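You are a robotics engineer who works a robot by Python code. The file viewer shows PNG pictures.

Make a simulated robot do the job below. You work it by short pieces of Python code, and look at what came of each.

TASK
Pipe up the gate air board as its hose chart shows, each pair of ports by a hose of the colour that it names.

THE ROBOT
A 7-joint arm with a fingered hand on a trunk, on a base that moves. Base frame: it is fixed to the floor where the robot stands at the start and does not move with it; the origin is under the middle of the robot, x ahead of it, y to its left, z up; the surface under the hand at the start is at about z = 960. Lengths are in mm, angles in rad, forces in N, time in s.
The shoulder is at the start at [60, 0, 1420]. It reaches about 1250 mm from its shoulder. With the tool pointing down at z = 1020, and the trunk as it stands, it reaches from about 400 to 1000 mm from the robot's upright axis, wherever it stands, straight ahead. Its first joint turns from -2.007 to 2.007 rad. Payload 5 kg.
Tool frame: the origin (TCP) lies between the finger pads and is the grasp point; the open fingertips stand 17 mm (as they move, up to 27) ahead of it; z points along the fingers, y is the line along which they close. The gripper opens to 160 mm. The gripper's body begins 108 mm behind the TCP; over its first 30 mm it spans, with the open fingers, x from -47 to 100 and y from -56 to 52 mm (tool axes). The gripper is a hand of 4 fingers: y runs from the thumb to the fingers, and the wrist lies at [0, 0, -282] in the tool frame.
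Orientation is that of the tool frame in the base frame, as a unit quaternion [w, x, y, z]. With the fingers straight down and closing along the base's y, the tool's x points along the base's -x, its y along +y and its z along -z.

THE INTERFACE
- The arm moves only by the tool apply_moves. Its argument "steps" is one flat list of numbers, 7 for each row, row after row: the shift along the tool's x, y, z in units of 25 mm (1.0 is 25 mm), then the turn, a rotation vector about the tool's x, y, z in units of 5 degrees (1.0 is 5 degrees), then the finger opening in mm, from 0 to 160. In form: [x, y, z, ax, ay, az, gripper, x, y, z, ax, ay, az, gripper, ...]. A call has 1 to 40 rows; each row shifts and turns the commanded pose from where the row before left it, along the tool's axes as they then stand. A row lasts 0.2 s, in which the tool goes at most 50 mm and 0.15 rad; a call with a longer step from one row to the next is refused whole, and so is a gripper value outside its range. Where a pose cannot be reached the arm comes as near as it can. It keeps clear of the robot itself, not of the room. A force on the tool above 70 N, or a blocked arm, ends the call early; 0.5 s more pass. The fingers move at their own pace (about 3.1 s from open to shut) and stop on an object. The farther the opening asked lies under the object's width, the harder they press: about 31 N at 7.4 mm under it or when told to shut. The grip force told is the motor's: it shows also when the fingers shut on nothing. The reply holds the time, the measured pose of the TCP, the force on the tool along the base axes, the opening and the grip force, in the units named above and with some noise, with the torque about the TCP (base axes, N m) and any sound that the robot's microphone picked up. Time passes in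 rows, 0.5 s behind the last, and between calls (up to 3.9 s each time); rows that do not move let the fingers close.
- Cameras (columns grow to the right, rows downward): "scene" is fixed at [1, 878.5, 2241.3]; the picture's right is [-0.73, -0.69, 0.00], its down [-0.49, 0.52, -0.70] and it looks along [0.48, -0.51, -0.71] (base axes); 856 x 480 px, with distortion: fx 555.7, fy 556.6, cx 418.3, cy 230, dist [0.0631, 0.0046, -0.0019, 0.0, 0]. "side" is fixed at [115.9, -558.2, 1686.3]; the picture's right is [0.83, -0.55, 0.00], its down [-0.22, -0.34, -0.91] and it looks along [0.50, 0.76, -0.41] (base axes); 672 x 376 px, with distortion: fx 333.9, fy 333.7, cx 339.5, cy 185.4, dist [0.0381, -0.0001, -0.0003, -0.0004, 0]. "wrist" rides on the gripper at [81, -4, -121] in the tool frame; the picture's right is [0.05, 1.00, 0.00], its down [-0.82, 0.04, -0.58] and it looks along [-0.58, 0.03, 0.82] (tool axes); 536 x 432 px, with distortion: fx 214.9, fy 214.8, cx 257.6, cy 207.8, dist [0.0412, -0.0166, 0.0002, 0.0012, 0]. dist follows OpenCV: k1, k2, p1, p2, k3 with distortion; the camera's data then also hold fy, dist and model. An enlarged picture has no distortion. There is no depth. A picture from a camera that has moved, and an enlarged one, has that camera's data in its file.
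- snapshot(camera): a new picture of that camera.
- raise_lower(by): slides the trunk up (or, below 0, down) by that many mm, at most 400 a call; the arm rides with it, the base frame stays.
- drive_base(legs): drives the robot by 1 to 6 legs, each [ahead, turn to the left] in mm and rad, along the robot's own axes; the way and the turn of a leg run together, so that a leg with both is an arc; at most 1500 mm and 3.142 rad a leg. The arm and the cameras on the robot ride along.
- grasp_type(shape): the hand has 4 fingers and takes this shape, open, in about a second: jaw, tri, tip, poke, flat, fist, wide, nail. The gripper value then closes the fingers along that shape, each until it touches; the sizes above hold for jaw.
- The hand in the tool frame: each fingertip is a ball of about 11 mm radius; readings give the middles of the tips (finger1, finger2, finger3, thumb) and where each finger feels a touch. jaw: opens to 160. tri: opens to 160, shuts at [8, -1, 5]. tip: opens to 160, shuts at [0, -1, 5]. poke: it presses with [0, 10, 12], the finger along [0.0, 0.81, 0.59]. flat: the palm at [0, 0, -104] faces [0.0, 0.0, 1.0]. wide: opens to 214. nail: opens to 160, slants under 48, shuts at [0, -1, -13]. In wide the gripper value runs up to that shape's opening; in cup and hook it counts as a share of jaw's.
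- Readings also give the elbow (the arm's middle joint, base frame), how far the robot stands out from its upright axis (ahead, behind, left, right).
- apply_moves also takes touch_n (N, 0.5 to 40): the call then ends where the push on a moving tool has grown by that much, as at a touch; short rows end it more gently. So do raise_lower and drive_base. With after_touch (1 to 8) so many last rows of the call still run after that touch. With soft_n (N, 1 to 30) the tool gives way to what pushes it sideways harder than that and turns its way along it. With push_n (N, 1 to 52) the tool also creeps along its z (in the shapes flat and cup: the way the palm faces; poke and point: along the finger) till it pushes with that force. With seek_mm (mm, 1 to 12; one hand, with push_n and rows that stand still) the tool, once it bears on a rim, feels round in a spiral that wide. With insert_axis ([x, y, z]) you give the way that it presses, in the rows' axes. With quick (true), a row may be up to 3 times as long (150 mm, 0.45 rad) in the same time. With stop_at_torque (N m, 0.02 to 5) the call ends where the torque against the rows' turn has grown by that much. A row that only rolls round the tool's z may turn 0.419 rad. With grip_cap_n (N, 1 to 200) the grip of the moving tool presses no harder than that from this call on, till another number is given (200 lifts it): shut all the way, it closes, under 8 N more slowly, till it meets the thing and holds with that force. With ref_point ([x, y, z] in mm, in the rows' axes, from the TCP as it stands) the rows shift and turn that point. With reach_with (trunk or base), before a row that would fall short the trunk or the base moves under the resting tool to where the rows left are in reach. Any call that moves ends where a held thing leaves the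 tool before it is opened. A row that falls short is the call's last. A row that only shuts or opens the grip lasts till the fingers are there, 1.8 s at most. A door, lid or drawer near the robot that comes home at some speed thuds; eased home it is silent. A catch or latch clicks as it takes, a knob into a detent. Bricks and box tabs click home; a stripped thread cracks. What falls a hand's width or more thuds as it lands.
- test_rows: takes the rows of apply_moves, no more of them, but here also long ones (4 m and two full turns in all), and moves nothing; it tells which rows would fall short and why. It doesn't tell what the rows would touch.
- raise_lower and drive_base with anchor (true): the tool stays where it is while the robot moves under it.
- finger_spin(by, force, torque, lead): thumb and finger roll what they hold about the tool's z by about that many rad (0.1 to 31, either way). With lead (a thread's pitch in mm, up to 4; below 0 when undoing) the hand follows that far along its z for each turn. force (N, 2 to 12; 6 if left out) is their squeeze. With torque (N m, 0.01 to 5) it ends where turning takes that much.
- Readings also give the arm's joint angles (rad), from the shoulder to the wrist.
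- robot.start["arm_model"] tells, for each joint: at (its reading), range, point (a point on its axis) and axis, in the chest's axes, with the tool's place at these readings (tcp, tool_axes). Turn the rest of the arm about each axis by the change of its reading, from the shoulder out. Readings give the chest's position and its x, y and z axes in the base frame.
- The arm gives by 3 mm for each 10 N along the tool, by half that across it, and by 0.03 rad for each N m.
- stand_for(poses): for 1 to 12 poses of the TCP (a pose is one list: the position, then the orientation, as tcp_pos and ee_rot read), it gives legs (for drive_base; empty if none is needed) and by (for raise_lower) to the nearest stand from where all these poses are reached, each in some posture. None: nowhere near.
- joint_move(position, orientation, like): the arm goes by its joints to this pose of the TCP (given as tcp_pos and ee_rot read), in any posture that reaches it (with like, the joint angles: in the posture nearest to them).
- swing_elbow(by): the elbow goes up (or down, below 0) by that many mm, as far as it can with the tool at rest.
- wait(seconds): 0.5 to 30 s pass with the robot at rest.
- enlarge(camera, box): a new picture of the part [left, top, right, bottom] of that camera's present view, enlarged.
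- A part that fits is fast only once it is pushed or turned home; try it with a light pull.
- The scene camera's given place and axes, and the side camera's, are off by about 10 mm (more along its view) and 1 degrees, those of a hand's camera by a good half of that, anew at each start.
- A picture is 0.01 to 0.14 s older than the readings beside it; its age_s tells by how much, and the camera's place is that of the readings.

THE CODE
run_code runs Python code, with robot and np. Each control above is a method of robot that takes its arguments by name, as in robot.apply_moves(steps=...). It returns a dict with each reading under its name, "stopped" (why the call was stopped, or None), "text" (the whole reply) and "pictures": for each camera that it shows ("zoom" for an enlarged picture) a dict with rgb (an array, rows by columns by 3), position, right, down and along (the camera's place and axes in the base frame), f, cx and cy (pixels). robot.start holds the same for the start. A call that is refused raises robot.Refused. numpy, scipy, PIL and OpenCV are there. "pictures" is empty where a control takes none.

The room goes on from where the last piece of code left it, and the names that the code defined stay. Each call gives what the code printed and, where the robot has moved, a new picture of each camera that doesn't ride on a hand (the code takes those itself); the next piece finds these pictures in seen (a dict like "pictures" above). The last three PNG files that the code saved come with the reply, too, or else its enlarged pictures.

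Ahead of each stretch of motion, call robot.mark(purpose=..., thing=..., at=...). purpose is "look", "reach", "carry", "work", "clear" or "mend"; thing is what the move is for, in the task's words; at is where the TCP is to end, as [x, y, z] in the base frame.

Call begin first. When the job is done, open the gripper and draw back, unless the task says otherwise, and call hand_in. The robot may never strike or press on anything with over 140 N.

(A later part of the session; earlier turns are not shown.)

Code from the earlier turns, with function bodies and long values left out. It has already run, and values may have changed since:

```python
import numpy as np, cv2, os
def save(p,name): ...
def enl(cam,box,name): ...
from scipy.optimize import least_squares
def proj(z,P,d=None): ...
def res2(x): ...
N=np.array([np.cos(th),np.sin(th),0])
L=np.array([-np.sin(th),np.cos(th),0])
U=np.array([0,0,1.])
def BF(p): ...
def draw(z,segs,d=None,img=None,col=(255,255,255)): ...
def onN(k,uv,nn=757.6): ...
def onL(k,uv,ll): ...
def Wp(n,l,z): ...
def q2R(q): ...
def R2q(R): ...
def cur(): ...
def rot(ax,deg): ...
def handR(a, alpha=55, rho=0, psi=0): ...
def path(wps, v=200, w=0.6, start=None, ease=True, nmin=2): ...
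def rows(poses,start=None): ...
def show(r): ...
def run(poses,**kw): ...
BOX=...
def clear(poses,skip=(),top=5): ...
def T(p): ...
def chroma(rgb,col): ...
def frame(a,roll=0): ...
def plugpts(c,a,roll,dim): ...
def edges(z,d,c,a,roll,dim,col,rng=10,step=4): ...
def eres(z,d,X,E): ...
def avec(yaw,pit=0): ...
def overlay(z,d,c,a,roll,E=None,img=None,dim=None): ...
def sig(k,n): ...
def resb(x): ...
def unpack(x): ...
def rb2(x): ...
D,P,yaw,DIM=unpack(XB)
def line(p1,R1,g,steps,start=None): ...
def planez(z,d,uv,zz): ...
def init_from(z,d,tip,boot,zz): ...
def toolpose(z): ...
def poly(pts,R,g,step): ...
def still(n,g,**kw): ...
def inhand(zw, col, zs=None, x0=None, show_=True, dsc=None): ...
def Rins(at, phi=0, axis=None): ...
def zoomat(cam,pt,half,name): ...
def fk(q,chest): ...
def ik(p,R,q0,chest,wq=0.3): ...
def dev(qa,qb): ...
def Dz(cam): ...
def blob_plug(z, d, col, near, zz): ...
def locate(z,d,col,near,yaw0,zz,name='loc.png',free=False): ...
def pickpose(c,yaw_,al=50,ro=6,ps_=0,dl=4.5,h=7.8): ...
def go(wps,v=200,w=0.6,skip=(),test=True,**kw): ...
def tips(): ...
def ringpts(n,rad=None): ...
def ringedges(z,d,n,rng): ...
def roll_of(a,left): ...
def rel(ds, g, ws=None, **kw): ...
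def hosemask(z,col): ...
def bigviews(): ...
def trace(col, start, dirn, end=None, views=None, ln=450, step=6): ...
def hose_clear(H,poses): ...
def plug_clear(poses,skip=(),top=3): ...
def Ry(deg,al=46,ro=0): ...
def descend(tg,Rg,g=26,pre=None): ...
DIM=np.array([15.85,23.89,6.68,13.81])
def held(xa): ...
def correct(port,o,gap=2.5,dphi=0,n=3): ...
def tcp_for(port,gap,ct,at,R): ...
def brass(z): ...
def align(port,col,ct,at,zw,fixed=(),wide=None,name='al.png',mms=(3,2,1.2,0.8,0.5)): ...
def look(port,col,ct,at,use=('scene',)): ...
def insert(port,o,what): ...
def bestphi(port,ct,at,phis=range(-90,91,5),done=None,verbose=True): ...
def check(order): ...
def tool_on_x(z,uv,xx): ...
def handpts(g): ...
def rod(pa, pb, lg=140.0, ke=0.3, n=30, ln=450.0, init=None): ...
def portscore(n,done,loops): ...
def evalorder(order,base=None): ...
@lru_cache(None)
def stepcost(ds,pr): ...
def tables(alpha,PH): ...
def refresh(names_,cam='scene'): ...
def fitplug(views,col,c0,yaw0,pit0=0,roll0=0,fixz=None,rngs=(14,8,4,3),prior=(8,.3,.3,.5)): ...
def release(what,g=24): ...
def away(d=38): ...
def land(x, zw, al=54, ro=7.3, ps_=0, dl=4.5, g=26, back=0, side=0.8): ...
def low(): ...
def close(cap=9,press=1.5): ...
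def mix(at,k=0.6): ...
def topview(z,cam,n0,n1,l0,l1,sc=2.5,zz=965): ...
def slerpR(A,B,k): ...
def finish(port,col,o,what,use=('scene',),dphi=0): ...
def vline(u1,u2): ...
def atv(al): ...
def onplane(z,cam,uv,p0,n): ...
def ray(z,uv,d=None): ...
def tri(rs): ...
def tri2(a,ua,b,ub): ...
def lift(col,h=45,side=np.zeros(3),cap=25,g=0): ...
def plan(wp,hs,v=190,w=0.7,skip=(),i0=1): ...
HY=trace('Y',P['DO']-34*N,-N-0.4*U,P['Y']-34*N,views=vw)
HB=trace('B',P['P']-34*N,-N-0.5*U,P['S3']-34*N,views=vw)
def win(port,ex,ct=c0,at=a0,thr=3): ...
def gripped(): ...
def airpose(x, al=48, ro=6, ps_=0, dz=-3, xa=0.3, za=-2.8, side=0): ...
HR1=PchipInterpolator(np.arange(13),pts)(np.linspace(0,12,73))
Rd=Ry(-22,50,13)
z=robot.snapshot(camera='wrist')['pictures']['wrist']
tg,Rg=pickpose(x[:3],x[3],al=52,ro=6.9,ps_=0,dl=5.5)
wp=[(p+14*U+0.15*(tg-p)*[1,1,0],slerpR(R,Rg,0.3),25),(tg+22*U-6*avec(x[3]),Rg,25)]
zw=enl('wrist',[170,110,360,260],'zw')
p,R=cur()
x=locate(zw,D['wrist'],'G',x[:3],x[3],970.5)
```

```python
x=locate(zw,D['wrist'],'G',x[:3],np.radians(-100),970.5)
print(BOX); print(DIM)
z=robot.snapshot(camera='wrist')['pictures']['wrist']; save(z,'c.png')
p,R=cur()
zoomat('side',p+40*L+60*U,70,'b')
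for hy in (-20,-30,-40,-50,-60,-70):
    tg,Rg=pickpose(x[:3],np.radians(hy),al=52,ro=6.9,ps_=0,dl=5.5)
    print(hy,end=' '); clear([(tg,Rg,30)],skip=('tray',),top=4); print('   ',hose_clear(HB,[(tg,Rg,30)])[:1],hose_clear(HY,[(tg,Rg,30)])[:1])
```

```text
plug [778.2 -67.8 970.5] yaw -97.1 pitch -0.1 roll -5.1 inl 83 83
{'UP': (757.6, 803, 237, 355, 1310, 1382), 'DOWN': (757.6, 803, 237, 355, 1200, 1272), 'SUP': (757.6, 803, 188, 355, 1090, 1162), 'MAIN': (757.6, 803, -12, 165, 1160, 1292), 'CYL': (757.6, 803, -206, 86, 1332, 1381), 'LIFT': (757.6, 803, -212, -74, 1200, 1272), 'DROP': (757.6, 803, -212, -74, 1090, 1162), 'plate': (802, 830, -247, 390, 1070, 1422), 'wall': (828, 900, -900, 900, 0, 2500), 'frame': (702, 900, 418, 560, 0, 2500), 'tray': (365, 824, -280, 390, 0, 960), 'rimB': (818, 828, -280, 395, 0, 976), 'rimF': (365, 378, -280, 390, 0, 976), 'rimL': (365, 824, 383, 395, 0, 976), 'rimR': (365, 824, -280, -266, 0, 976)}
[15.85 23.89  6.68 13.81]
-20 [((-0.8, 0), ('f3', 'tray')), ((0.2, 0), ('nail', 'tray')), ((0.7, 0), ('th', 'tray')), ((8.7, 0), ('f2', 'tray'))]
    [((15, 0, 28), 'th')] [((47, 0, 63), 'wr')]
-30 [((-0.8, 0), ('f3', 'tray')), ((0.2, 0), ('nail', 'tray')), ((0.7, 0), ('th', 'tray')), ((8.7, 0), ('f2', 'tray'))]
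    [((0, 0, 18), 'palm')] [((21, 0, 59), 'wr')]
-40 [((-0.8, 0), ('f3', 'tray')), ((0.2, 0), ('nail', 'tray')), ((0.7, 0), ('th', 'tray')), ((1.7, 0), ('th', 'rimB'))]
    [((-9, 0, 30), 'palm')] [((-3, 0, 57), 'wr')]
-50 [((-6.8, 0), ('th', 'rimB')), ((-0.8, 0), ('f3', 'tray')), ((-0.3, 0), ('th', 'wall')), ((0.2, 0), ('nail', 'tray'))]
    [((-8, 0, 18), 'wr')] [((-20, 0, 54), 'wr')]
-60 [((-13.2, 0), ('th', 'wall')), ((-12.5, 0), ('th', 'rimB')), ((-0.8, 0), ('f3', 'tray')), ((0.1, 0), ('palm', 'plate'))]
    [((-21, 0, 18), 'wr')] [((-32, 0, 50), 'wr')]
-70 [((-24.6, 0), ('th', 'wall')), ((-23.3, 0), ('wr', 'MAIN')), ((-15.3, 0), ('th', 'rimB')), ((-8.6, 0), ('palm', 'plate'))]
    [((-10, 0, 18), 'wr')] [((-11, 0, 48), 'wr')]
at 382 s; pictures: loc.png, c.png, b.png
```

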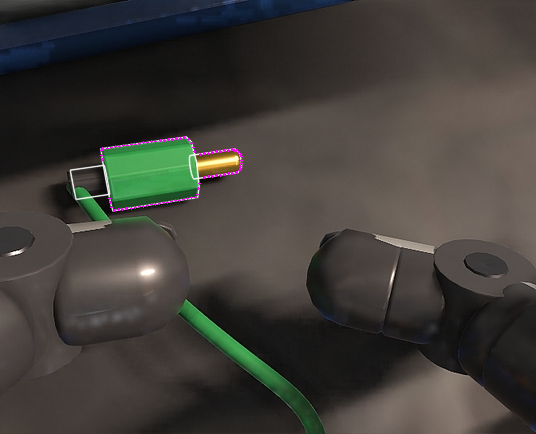

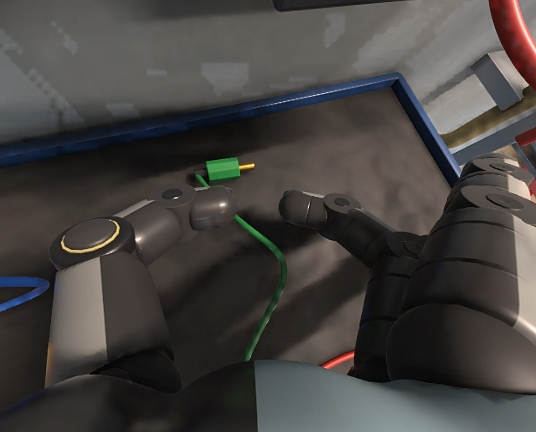

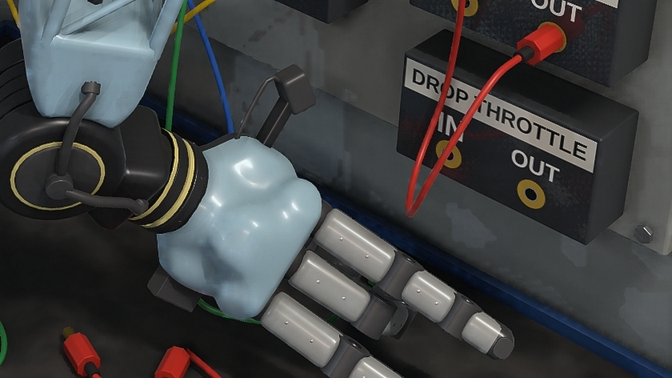

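```python
p,R=cur()
Rg=Ry(-15,52,6.9)
pp,RR=toolpose(zw); print(BF(pp),BF(p))
t1=Wp(772,-58,968.5)
for t_,g_ in ((t1,36),(Wp(790,-60,968.5),28),(Wp(798,-60,968.5),20)):
    clear([(t_,Rg,g_)],top=8)
    print([ (nm,BF(t_+Rg@c).round().tolist()) for nm,c,rr in handpts(g_)][0:1],[ (nm,BF(t_+Rg@c).round().tolist()) for nm,c,rr in handpts(g_) if nm=='th'][0:4:3])
wp=[(t1+21*U-8*N-4*L,Rg,36),(t1+11*U,Rg,36)]
ps=plan(wp,dict(HR1=HR1,HY=HY,HB=HB),v=80,w=0.5)
robot.mark(purpose='reach',thing='green plug on the mat',at=t1.round().tolist())
go(wp,v=80,w=0.5); tips()
zw=enl('wrist',[170,125,360,275],'zw')
x=locate(zw,D['wrist'],'G',x[:3],x[3],970.5)
```

```text
[742.4 -78.8 988.2] [743.1 -79.9 989.3]
[((-0.8, 0), ('f3', 'tray')), ((-0.1, 0), ('nail', 'tray')), ((0.3, 0), ('th', 'tray')), ((9.2, 0), ('f2', 'tray')), ((32.3, 0), ('th', 'rimB')), ((33.8, 0), ('palm', 'tray')), ((35.7, 0), ('nail', 'rimB')), ((36.8, 0), ('cam', 'DROP'))]
[('f2', [756.0, -82.0, 979.0])] [('th', [770.0, -24.0, 973.0]), ('th', [774.0, 2.0, 972.0])]
[((-0.8, 0), ('f3', 'tray')), ((0.4, 0), ('nail', 'tray')), ((0.8, 0), ('th', 'tray')), ((8.6, 0), ('f2', 'tray')), ((15.4, 0), ('th', 'rimB')), ((18.8, 0), ('nail', 'rimB')), ((25.4, 0), ('th', 'wall')), ((28.8, 0), ('nail', 'wall'))]
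[('f2', [776.0, -80.0, 978.0])] [('th', [787.0, -29.0, 973.0]), ('th', [791.0, -4.0, 973.0])]
[((-0.8, 0), ('f3', 'tray')), ((0.9, 0), ('nail', 'tray')), ((1.3, 0), ('th', 'tray')), ((8.0, 0), ('f2', 'tray')), ((8.4, 0), ('th', 'rimB')), ((11.8, 0), ('nail', 'rimB')), ((18.4, 0), ('th', 'wall')), ((21.8, 0), ('nail', 'wall'))]
[('f2', [785.0, -75.0, 978.0])] [('th', [794.0, -33.0, 974.0]), ('th', [798.0, -8.0, 973.0])]
rows 5
HR1 [((26, 1, 30), 'f1'), ((41, 1, 29), 'palm')]
HY [((46, 1, 59), 'palm'), ((62, 3, 64), 'wr')]
HB [((0, 2, 28), 'th'), ((14, 3, 19), 'palm')]
[((50.8, 3), ('palm', 'R2a')), ((59.5, 1), ('cam', 'Y')), ((70.6, 3), ('f3', 'R2a'))]
[((10.2, 3), ('f3', 'tray')), ((10.9, 3), ('nail', 'tray')), ((11.3, 3), ('th', 'tray'))]
every row is in reach
[((10.2, 4), ('f3', 'tray')), ((10.9, 4), ('nail', 'tray')), ((11.3, 4), ('th', 'tray'))]
t 382.9 stop None tcpBF [771.4 -56.2 979.7] F [-0.5 -1.  -0.3] w 32.9 gf 0.0 q [ 0.02  1.5   0.28  1.77  0.33 -1.1   1.14]
   fingertips: [[29.6, 125.0, -14.1], [0.3, 27.9, -11.3], [-29.5, 123.9, -15.3], [-0.2, -30.4, -13.4]]
   joints allow a turn about the tool's z of: [1.92, -3.142]
   err [-0.6  1.8  0.2] [0.1  0.09 0.13]
tips [[747.5, -174.3, 1026.3], [756.1, -79.9, 990.2], [710.2, -168.9, 980.7], [769.1, -23.4, 984.1]]
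plug [781.2 -65.9 970.5] yaw -99.3 pitch 0.0 roll -13.3 inl 19 33
at 383 s; pictures: scene, side, zw.png, loc.png
```

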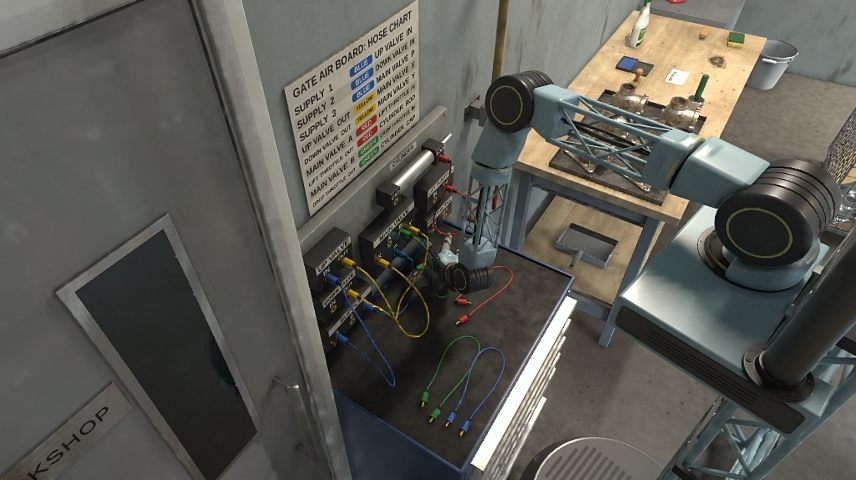

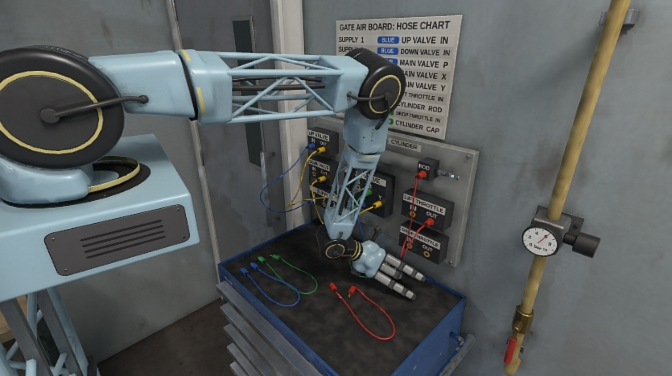

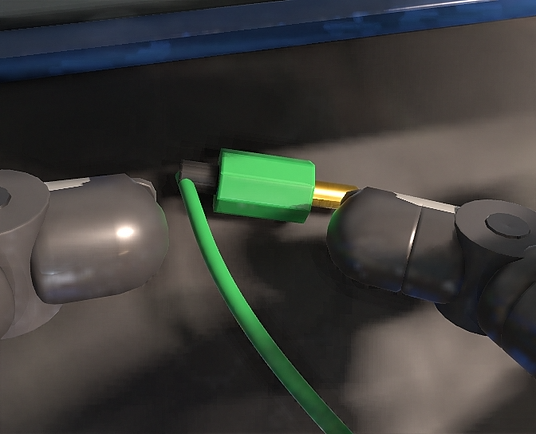

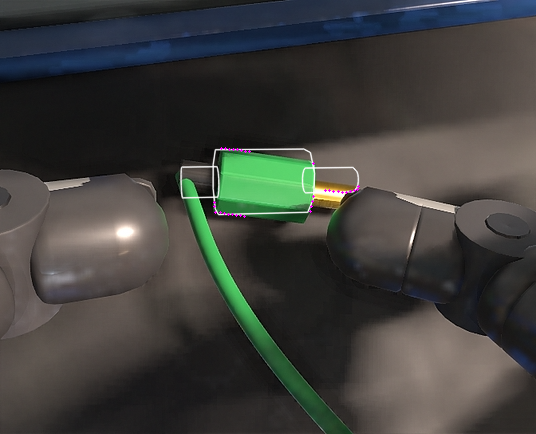

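```python
x=locate(zw,D['wrist'],'G',x[:3],np.radians(-110),970.5)
def onplane(z,d,uv,zz):
    def f(q): return proj(z,np.array([q[0],q[1],zz]),d)-np.array(uv)
    q=least_squares(f,cur()[0][:2]).x; return np.array([q[0],q[1],zz])
for uv,zz in (((185,180),970.5),((195,220),969),((210,258),967.5),((232,298),966),((270,355),965.5),((335,428),965.5)):
    print(uv,BF(onplane(zw,D['wrist'],uv,zz)))
pp,RR=toolpose(zw); print(BF(pp))
p,R=cur()
zoomat('scene',p+90*U+40*L-60*N,60,'a'); zoomat('side',p+90*U+40*L-60*N,60,'b')
```

```text
plug [779.7 -65.9 970.5] yaw -108.2 pitch 0.1 roll 11.1 inl 71 75
(185, 180) [785.  -46.1 970.5]
(195, 220) [774.4 -46.6 969. ]
(210, 258) [764.1 -48.3 967.5]
(232, 298) [753.1 -51.8 966. ]
(270, 355) [737.  -57.9 965.5]
(335, 428) [716.  -69.5 965.5]
[770.4 -56.4 978.8]
at 383 s; pictures: loc.png, a.png, b.png
```

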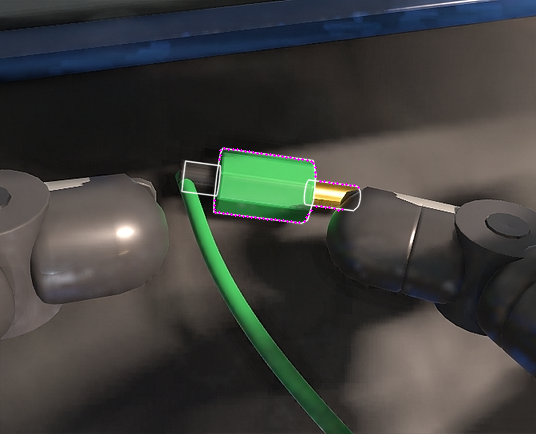

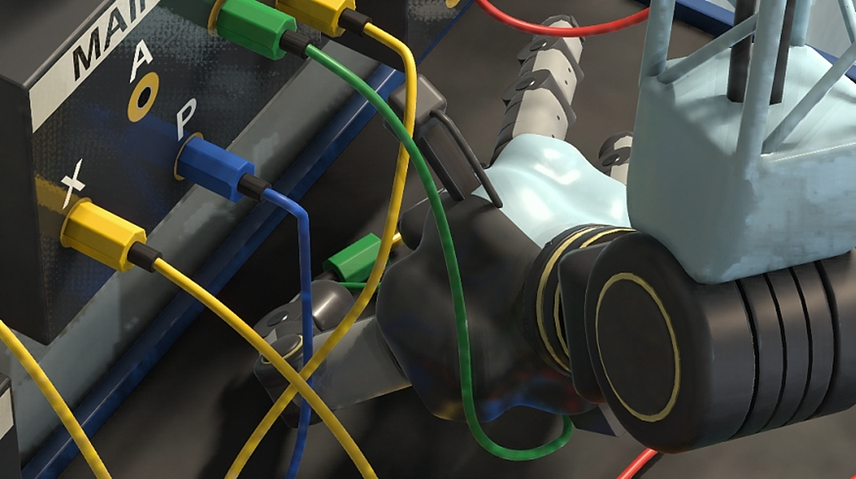

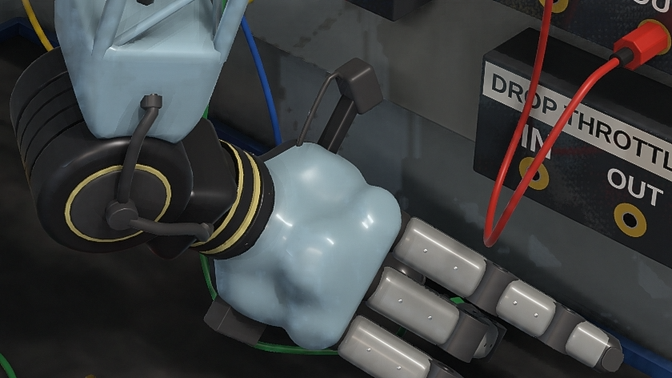

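```python
d=Wp(765.5,-51,0)-Wp(770.4,-56.4,0)
robot.mark(purpose='mend',thing='tow the green plug into line by its hose',at=Wp(700,-65,972).round().tolist())
r=rel([0.6*d-2*U,0.4*d-3*U]+[-1.8*U]*5,[26,20,20,20,20,20,20],touch_n=4); tips(); print(low())
if low()<978.5:
    r=close(cap=6,press=0.8)
zw=enl('wrist',[170,125,360,275],'zw')
```

```text
t 385.5 stop stopped in row 7: the force on the tool changed by as much as was asked; the commanded pose now lies on the row's line, as far along as the tool got tcpBF [764.7 -52.4 966.7] F [0.8 0.4 1.8] w 19.9 gf 0.1 q [ 0.01  1.52  0.28  1.76  0.33 -1.11  1.14]
   fingertips: [[29.7, 122.4, -13.1], [-0.4, 20.0, -11.6], [-29.4, 124.9, -14.7], [-0.4, -22.7, -14.5]]
   touch: [-, -, [-37.4, 122.7, -8.8], -]
   joints allow a turn about the tool's z of: [1.745, -2.967]
   stopped in row 7: the force on the tool changed by as much as was asked; the commanded pose now lies on the row's line, as far along as the tool got
tips [[742.2, -168.0, 1013.2], [750.8, -68.4, 976.0], [703.7, -166.2, 968.3], [759.5, -26.6, 972.4]]
974.205168760557
t 387.7 stop None tcpBF [763.8 -54.9 969.6] F [-3.9 -3.3  8.3] w 0.0 gf 6.2 q [ 0.    1.52  0.27  1.76  0.35 -1.11  1.12]
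   mean force: [-1.09, -1.51, 4.62]
   fingertips: [[30.2, 110.5, -3.2], [0.3, 7.5, -11.7], [-29.7, 117.9, -9.6], [0.1, -13.3, -13.4]]
   touch: [-, -, [-37.2, 116.2, -4.4], -]
   joints allow a turn about the tool's z of: [1.745, -2.967]
tips [[752.1, -161.2, 1010.9], [753.5, -58.7, 978.1], [707.8, -163.2, 969.4], [757.5, -38.3, 976.0]]
at 388 s; pictures: scene, side, zw.png
```

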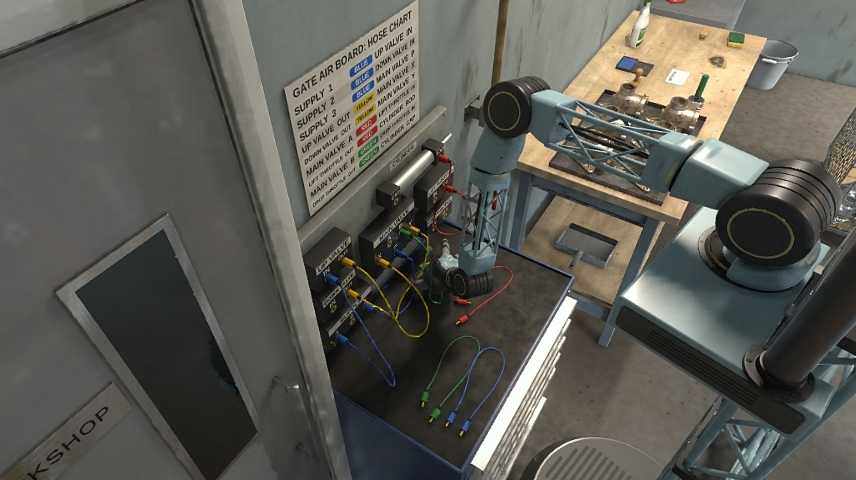

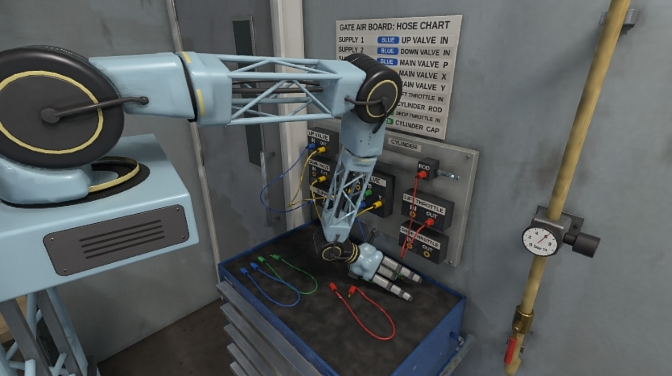

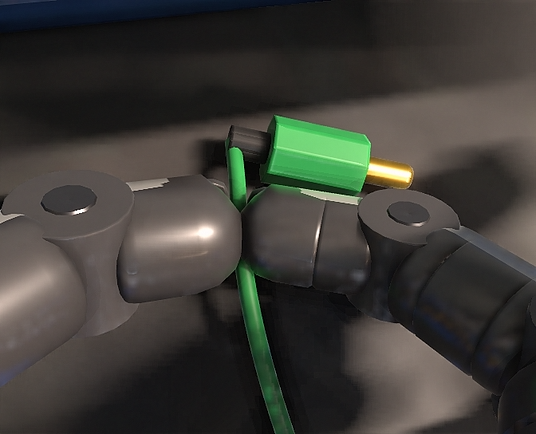

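```python
u=avec(np.radians(-165))
r=rel([2*u+1.2*U,5*u,5*u,3*u],0); tips()
zw=enl('wrist',[170,110,360,260],'zw')
x=locate(zw,D['wrist'],'G',x[:3],np.radians(-100),970.5)
```

```text
t 388.9 stop None tcpBF [751.3 -56.4 971.8] F [ 6.4  0.2 10.3] w 0.0 gf 6.4 q [ 0.    1.52  0.26  1.79  0.33 -1.14  1.13]
   fingertips: [[30.4, 95.3, 3.9], [0.3, 7.5, -11.7], [-28.5, 110.6, -3.1], [0.1, -13.3, -13.4]]
   touch: [-, -, [-36.2, 110.3, 1.7], -]
   joints allow a turn about the tool's z of: [1.745, -2.967]
tips [[750.5, -149.8, 1007.8], [741.0, -60.3, 980.3], [704.7, -160.7, 968.6], [744.6, -39.8, 978.0]]
plug [768.6 -78.1 970.5] yaw -101.5 pitch -0.7 roll 1.5 inl 72 84
at 389 s; pictures: scene, side, zw.png, loc.png
```

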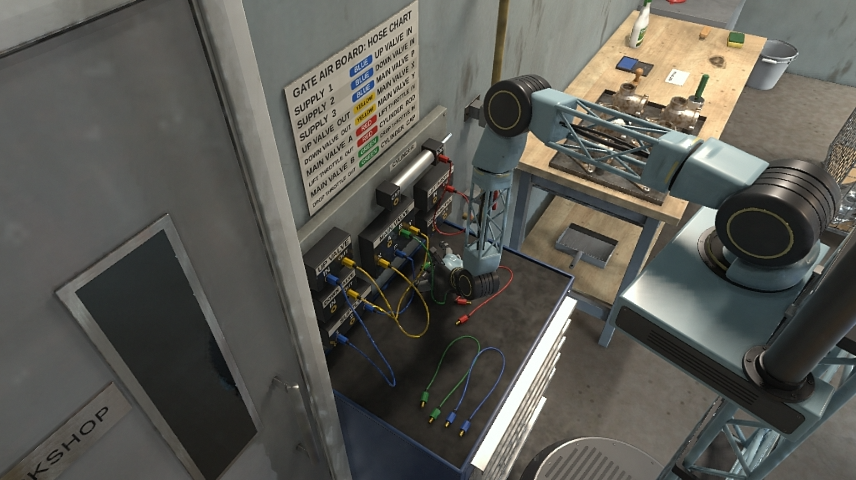

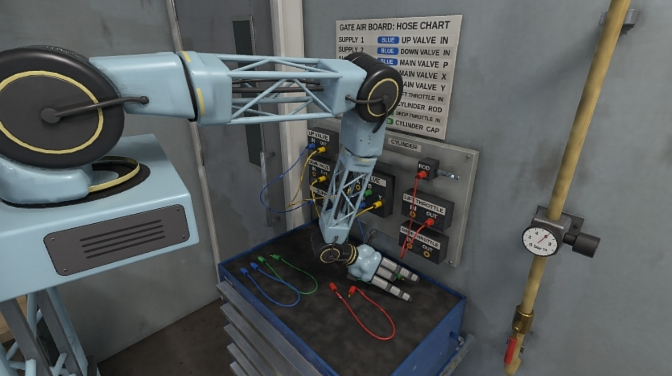

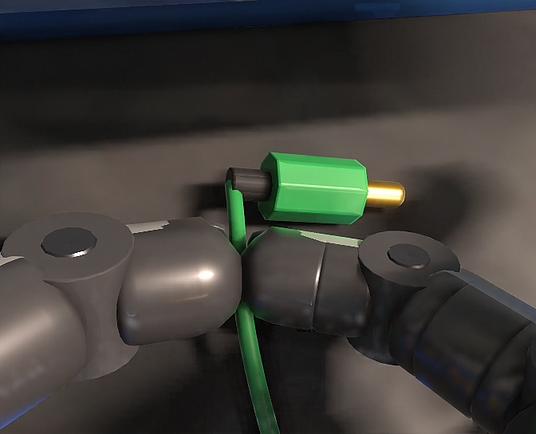

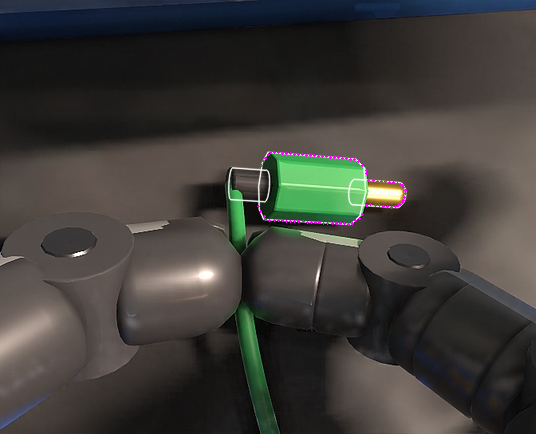

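```python
p,R=cur()
Rg=Ry(-34,52,9)
wp=[(p+9*U-4*N-2*L,slerpR(R,Rg,0.1),0),(Wp(716,-100,983),Rg,0)]
ps=plan(wp,dict(HR1=HR1,HY=HY,HB=HB),v=60,w=0.4)
go(wp,v=60,w=0.4); tips()
zw=enl('wrist',[170,110,360,260],'zw')
z=robot.snapshot(camera='wrist')['pictures']['wrist']; save(z,'c.png')
p,R=cur(); zoomat('scene',p+90*U+60*L-40*N,65,'a')
```

```text
rows 8
HR1 [((42, 0, 29), 'f1'), ((55, 6, 30), 'cam')]
HY [((49, 0, 57), 'palm'), ((65, 0, 66), 'cam')]
HB [((2, 0, 30), 'th'), ((25, 0, 19), 'palm')]
[((38.9, 4), ('palm', 'R2a')), ((57.9, 3), ('f3', 'R2a')), ((64.1, 0), ('palm', 'R2b'))]
[((-0.9, 0), ('f3', 'tray')), ((12.8, 0), ('th', 'tray')), ((13.6, 0), ('nail', 'tray'))]
every row is in reach
[((-6.6, 0), ('f3', 'tray')), ((7.1, 0), ('th', 'tray')), ((7.9, 0), ('nail', 'tray'))]
t 391.0 stop None tcpBF [ 715.3 -101.6  978.4] F [-1.2  0.1  0. ] w 0.0 gf 3.8 q [ 0.05  1.52  0.35  1.8   0.62 -1.24  1.18]
   fingertips: [[29.4, 103.0, 0.6], [0.4, 8.2, -10.3], [-29.6, 108.1, -1.4], [0.1, -13.3, -13.4]]
   touch: [-, -, [-37.4, 106.7, 3.6], -]
   joints allow a turn about the tool's z of: [1.92, -4.014]
   err [-0.7 -1.6 -4.6] [ 1.88 -0.12 -0.7 ]
tips [[674.3, -194.0, 1013.8], [704.7, -103.2, 986.1], [636.6, -181.0, 969.9], [714.8, -83.9, 985.1]]
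at 391 s; pictures: scene, side, zw.png, c.png, a.png
```

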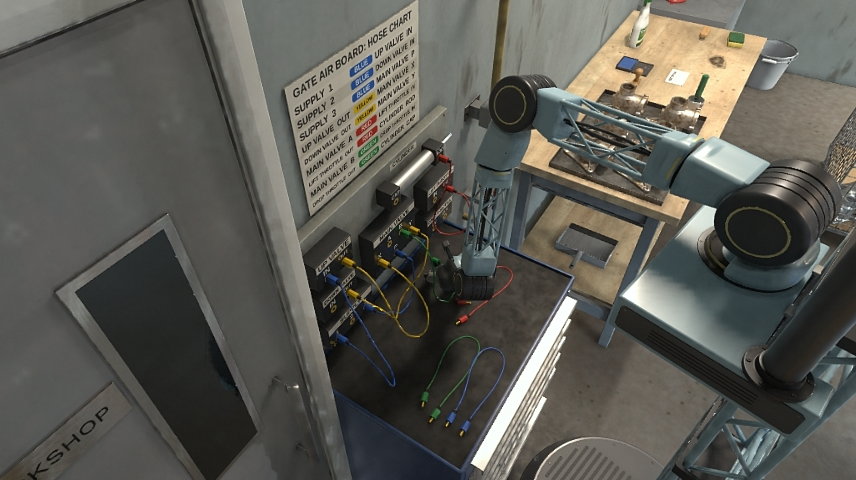

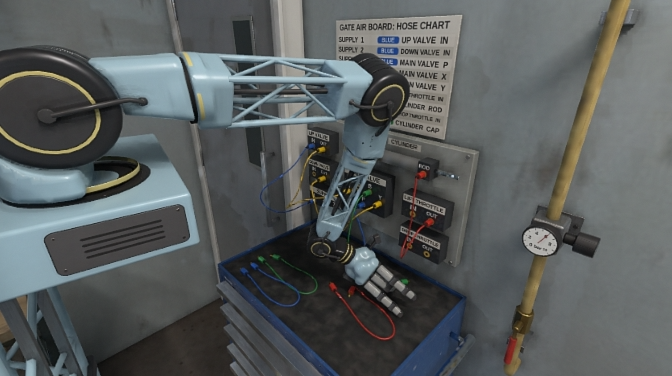

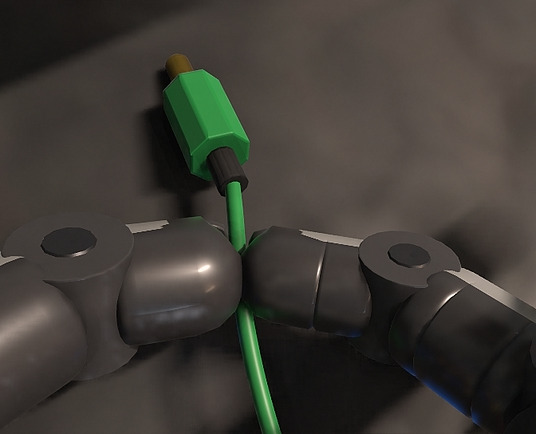

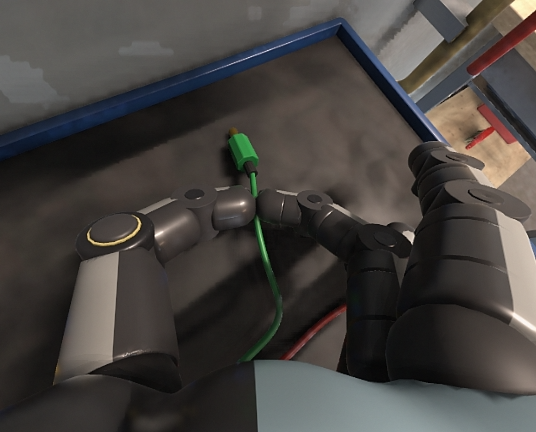

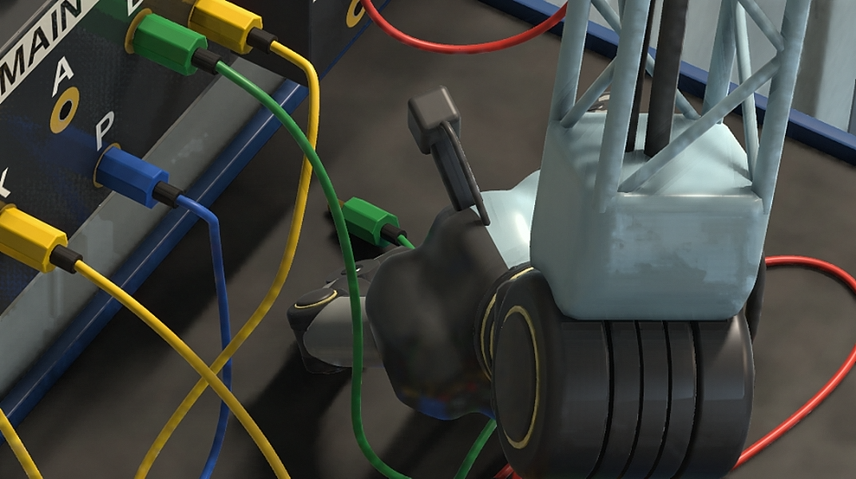

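```python
p,R=cur()
Rg=Ry(-38,52,12)
wp=[(Wp(706,-119,984),slerpR(R,Rg,0.6),0),(Wp(692,-128,980),Rg,0)]
ps=plan(wp,dict(HR1=HR1,HY=HY,HB=HB),v=60,w=0.4)
go(wp,v=60,w=0.4)
r=rel([-2*U,-2*U,0*U],[0,12,22]); tips()
zw=enl('wrist',[150,80,370,257],'zw')
z=robot.snapshot(camera='wrist')['pictures']['wrist']; save(z,'c.png')
p,R=cur(); zoomat('scene',p+90*U+60*L-40*N,65,'a')
```

```text
rows 6
HR1 [((41, 4, 28), 'cam'), ((50, 1, 24), 'f1')]
HY [((70, 0, 60), 'palm'), ((74, 0, 63), 'wr')]
HB [((50, 0, 28), 'th'), ((59, 0, 20), 'palm')]
[((28.2, 4), ('palm', 'R2a')), ((60.3, 4), ('palm', 'R2b')), ((60.6, 4), ('th', 'R2a'))]
[((-0.2, 0), ('f3', 'tray')), ((9.4, 4), ('th', 'tray')), ((12.2, 4), ('nail', 'tray'))]
every row is in reach
[((-4.0, 0), ('f3', 'tray')), ((9.4, 5), ('th', 'tray')), ((12.2, 5), ('nail', 'tray'))]
t 392.6 stop None tcpBF [ 691.  -125.9  978.2] F [-1.5 -0.7 -0.7] w 0.0 gf 2.8 q [ 0.04  1.53  0.33  1.81  0.7  -1.27  1.15]
   fingertips: [[30.4, 110.4, -4.6], [0.4, 8.2, -10.3], [-30.9, 112.2, -3.5], [-0.1, -14.2, -12.9]]
   joints allow a turn about the tool's z of: [2.094, -4.189]
   err [-1.   2.1 -1.8] [ 0.33 -0.08  0.16]
t 394.3 stop None tcpBF [ 691.2 -126.2  974.5] F [ 0.4 -0.5 -0.4] w 23.1 gf 0.0 q [ 0.04  1.53  0.33  1.8   0.7  -1.27  1.15]
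   fingertips: [[29.8, 123.6, -14.2], [-0.6, 22.2, -10.6], [-30.3, 124.5, -14.9], [0.1, -23.6, -13.9]]
   joints allow a turn about the tool's z of: [2.094, -4.189]
tips [[626.6, -221.0, 1031.1], [671.7, -137.0, 984.9], [590.6, -206.1, 985.3], [697.8, -99.8, 978.2]]
at 395 s; pictures: scene, side, zw.png, c.png, a.png
```

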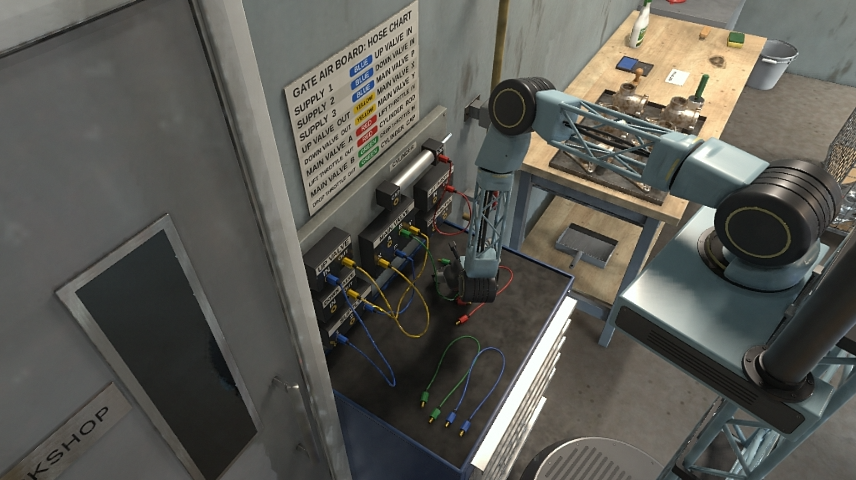

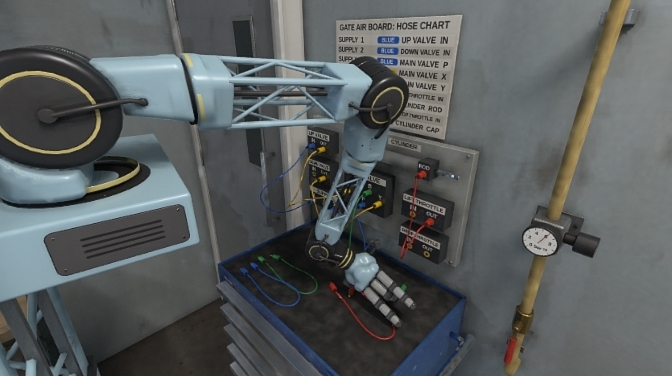

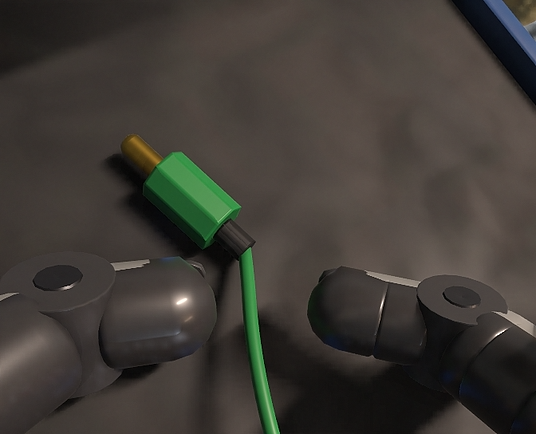

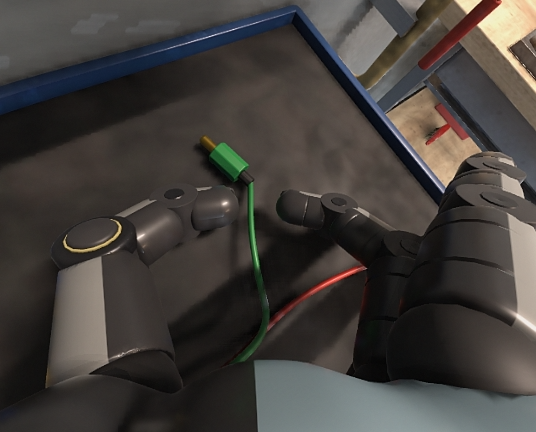

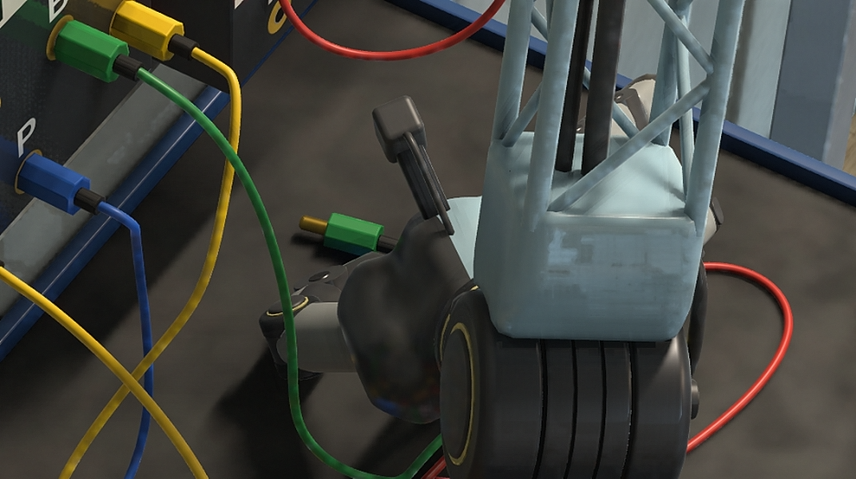

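```python
p,R=cur()
x=locate(zw,D['wrist'],'G',p+35*avec(np.radians(-15)),np.radians(8),970.5)
ps_=float(np.clip(np.degrees(x[3])+16,0,24))
tg,Rg=pickpose(x[:3],x[3],al=53,ro=7.2,ps_=ps_,dl=5.5); print(BF(tg),ps_)
wp=[(p+0.35*(tg-p)*[1,1,0]+9*U,slerpR(R,Rg,0.5),26),(tg+14*U-3*avec(x[3]),Rg,26)]
ps=plan(wp+[(tg,Rg,25)],dict(HR1=HR1,HY=HY,HB=HB),v=80,w=0.5)
robot.mark(purpose='reach',thing='green plug on the mat',at=tg.round().tolist())
go(wp,v=80,w=0.5)
zw=enl('wrist',[170,125,360,275],'zw')
x=locate(zw,D['wrist'],'G',x[:3],x[3],970.5)
```

```text
plug [ 725.9 -126.2  970.5] yaw 12.4 pitch 0.0 roll 6.0 inl 82 82
[ 729.7 -132.3  968.6] 24.0
rows 8
HR1 [((11, 6, 28), 'cam'), ((29, 4, 23), 'palm')]
HY [((91, 0, 61), 'palm'), ((98, 0, 64), 'wr')]
HB [((67, 0, 29), 'th'), ((82, 0, 20), 'palm')]
[((27.8, 0), ('palm', 'R2a')), ((58.7, 0), ('th', 'R2a')), ((78.3, 0), ('f3', 'R2a'))]
[((-0.5, 6), ('f3', 'tray')), ((0.5, 6), ('nail', 'tray')), ((0.6, 6), ('th', 'tray'))]
every row is in reach
[((5.0, 0), ('th', 'tray')), ((7.4, 0), ('nail', 'tray')), ((7.5, 6), ('f3', 'rimR'))]
t 396.5 stop None tcpBF [ 727.3 -133.3  983.2] F [-0.9 -0.3  0.1] w 24.9 gf 0.1 q [ 0.12  1.48  0.18  1.87  0.12 -1.14  1.22]
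   fingertips: [[30.2, 122.7, -12.8], [-0.1, 23.6, -10.8], [-30.3, 124.5, -14.9], [-0.8, -24.1, -14.1]]
   joints allow a turn about the tool's z of: [1.92, -2.793]
   err [ 0.5 -0.3  0.6] [-0.13  0.15 -0.18]
plug [ 726.  -125.6  970.5] yaw 12.4 pitch -0.0 roll -5.4 inl 62 66
at 397 s; pictures: scene, side, zw.png, loc.png
```

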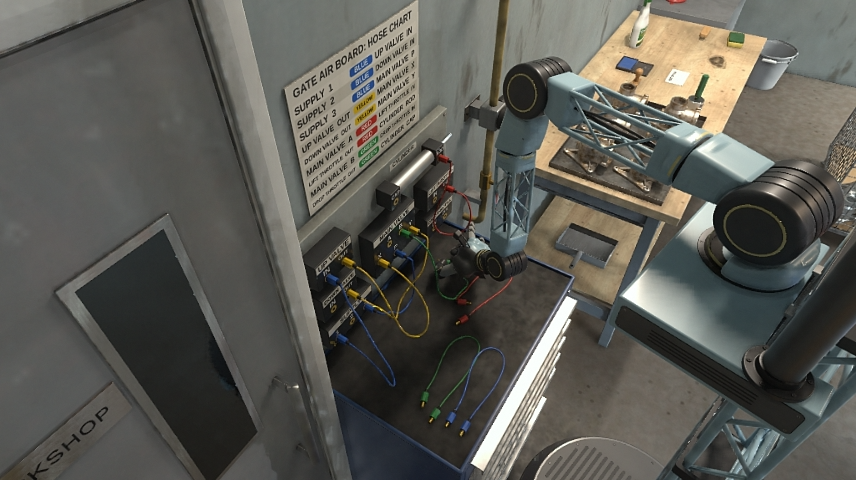

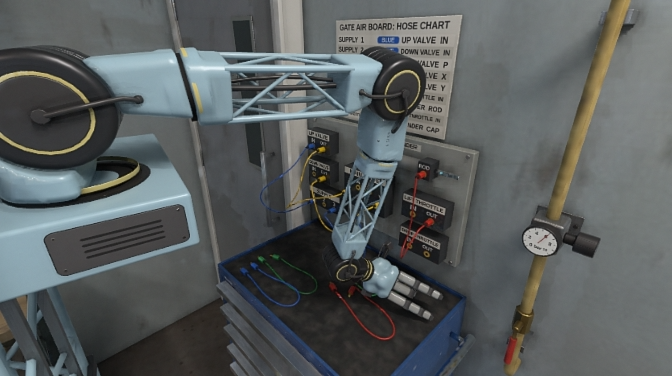

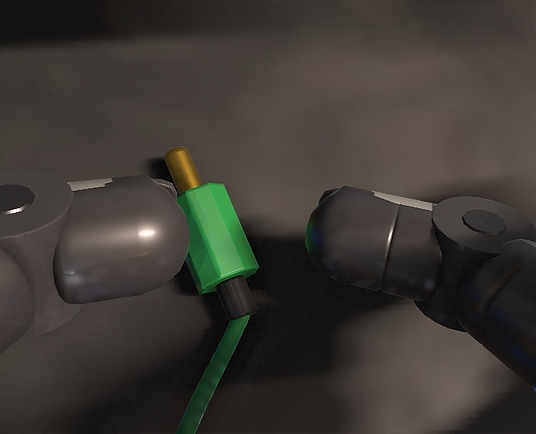

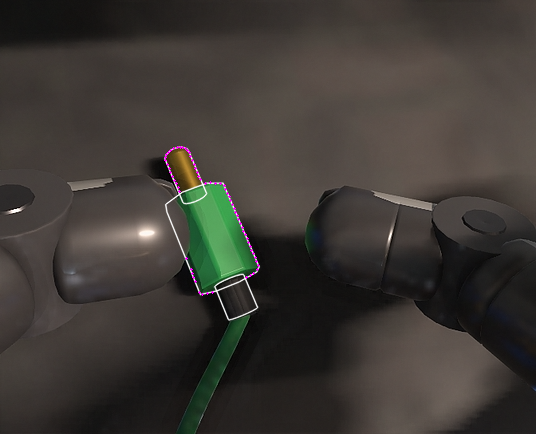

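```python
land(x,zw,al=53,ro=7.2,ps_=24,dl=5.5,side=4.5,g=25); print(low())
if low()<978: close(); print(gripped())
zw=enl('wrist',[205,160,305,240],'zw')
```

```text
shift [3.3 4.7 0. ] h 14.0 turn 0.0
t 398.8 stop stopped in row 9: the force on the tool changed by as much as was asked; the commanded pose now lies on the row's line, as far along as the tool got tcpBF [ 731.9 -128.4  968.6] F [0.1 0.7 2.1] w 25.2 gf 0.0 q [ 0.11  1.51  0.18  1.83  0.13 -1.14  1.21]
   fingertips: [[30.2, 122.7, -12.8], [-0.1, 23.6, -10.8], [-30.3, 124.5, -14.9], [-0.8, -24.1, -14.1]]
   touch: [-, -, [-38.4, 123.4, -10.4], [-7.1, -26.2, -2.4]]
   joints allow a turn about the tool's z of: [1.745, -2.793]
   stopped in row 9: the force on the tool changed by as much as was asked; the commanded pose now lies on the row's line, as far along as the tool got
tips [[715.9, -245.2, 1015.8], [718.9, -148.7, 978.0], [676.9, -245.0, 969.5], [725.5, -101.6, 973.3]]
975.6693707407859
t 400.6 stop None tcpBF [ 730.2 -130.6  967.5] F [-0.7 -1.2  6.2] w 9.6 gf 8.8 q [ 0.1   1.51  0.18  1.83  0.14 -1.14  1.2 ]
   mean force: [-0.59, 0.6, 5.59]
   fingertips: [[30.6, 110.9, -4.5], [0.1, 13.4, -12.3], [-30.4, 121.5, -12.3], [1.0, -19.9, -14.0]]
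   touch: [-, [-2.8, 5.9, -8.5], [-37.0, 120.9, -6.6], [-3.1, -9.8, -5.7]]
   joints allow a turn about the tool's z of: [1.745, -2.793]
tips [[722.7, -237.4, 1009.8], [718.1, -140.5, 976.9], [676.9, -244.6, 968.1], [724.3, -107.8, 973.9]]
True
at 401 s; pictures: scene, side, zw.png
```

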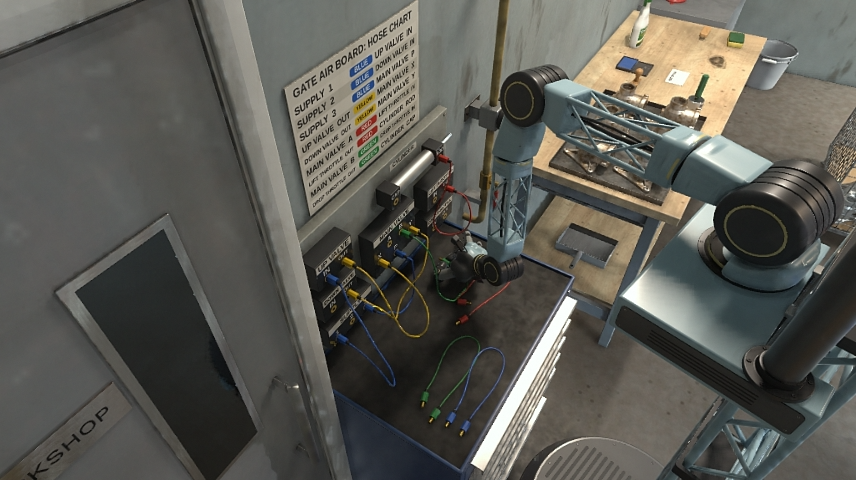

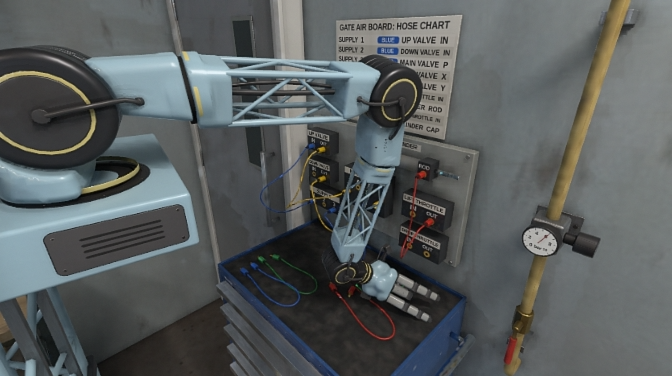

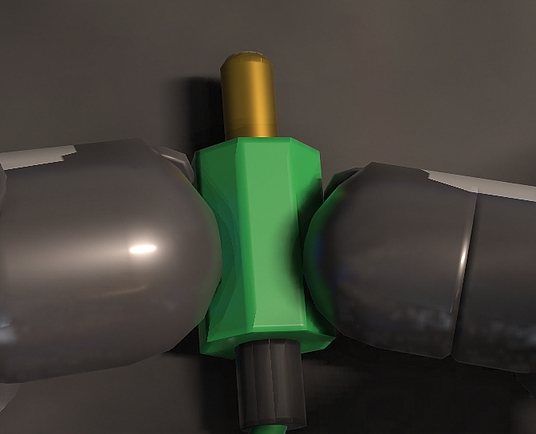

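```python
robot.mark(purpose='carry',thing='green plug to DROP THROTTLE IN',at=(P['TI']-20*N).round().tolist())
r=rel([8*U-3*N,6*U-16*N,7*U-26*N-4*L,8*U-22*N-8*L,6*U-10*N-6*L],0,grip_cap_n=25)
zw=enl('wrist',[205,160,305,240],'zw'); os.remove('zw.png'); al=np.radians(46)
ct,at=inhand(zw,'G',x0=(np.array([-0.5,-1.6,-2.5]),np.array([np.cos(al),0,np.sin(al)])))
am=mix(at,0.4); o=bestphi('TI',ct,am)
vw=bigviews()
HR1n=trace('R',P['LO']-36*N,-N,end=P['ROD']-36*N,views=(robot.enlarge(camera='scene',box=[380,130,560,260])['pictures']['zoom'],robot.enlarge(camera='side',box=[360,150,480,280])['pictures']['zoom']))
print(np.array([BF(h) for h in HR1n[::5]]).round())
```

```text
t 402.1 stop None tcpBF [ 654.2 -145.8  999.5] F [ 0.4  0.7 -0.6] w 5.2 gf 11.1 q [ 0.17  1.47  0.15  2.03  0.05 -1.29  1.25]
   fingertips: [[29.5, 92.8, 5.4], [-0.1, 12.7, -11.0], [-30.4, 93.8, 5.3], [0.3, -18.3, -13.6]]
   touch: [-, [-3.5, 5.7, -4.8], -, [-3.1, -9.3, -2.6]]
   joints allow a turn about the tool's z of: [1.92, -2.793]
in hand c [-1.3 -0.8 -4.5] alpha 49.1 side -5.3 sd [0.1 0.  0.2] [0.1 0.4] off [0. 0. 0.] n 105 0
TI -90:11 -85:12 -80:12 -75:12 -70:12 -65:12 -60:12 -55:12 -50:11 -45:11 -40:5 -35:2f1/DROP
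[[ 721. -172. 1218.]
 [ 693. -169. 1209.]
 [ 676. -166. 1185.]
 [ 669. -159. 1157.]
 [ 670. -147. 1130.]
 [ 685. -131. 1111.]
 [ 710. -114. 1110.]
 [ 735. -103. 1119.]
 [ 751. -106. 1143.]
 [ 752. -108. 1173.]
 [ 748. -117. 1201.]
 [ 740. -123. 1230.]
 [ 732. -125. 1258.]
 [ 726. -128. 1288.]
 [ 722. -131. 1317.]
 [ 722. -132. 1347.]]
at 402 s; pictures: scene, side, ih.png, tr.png
```

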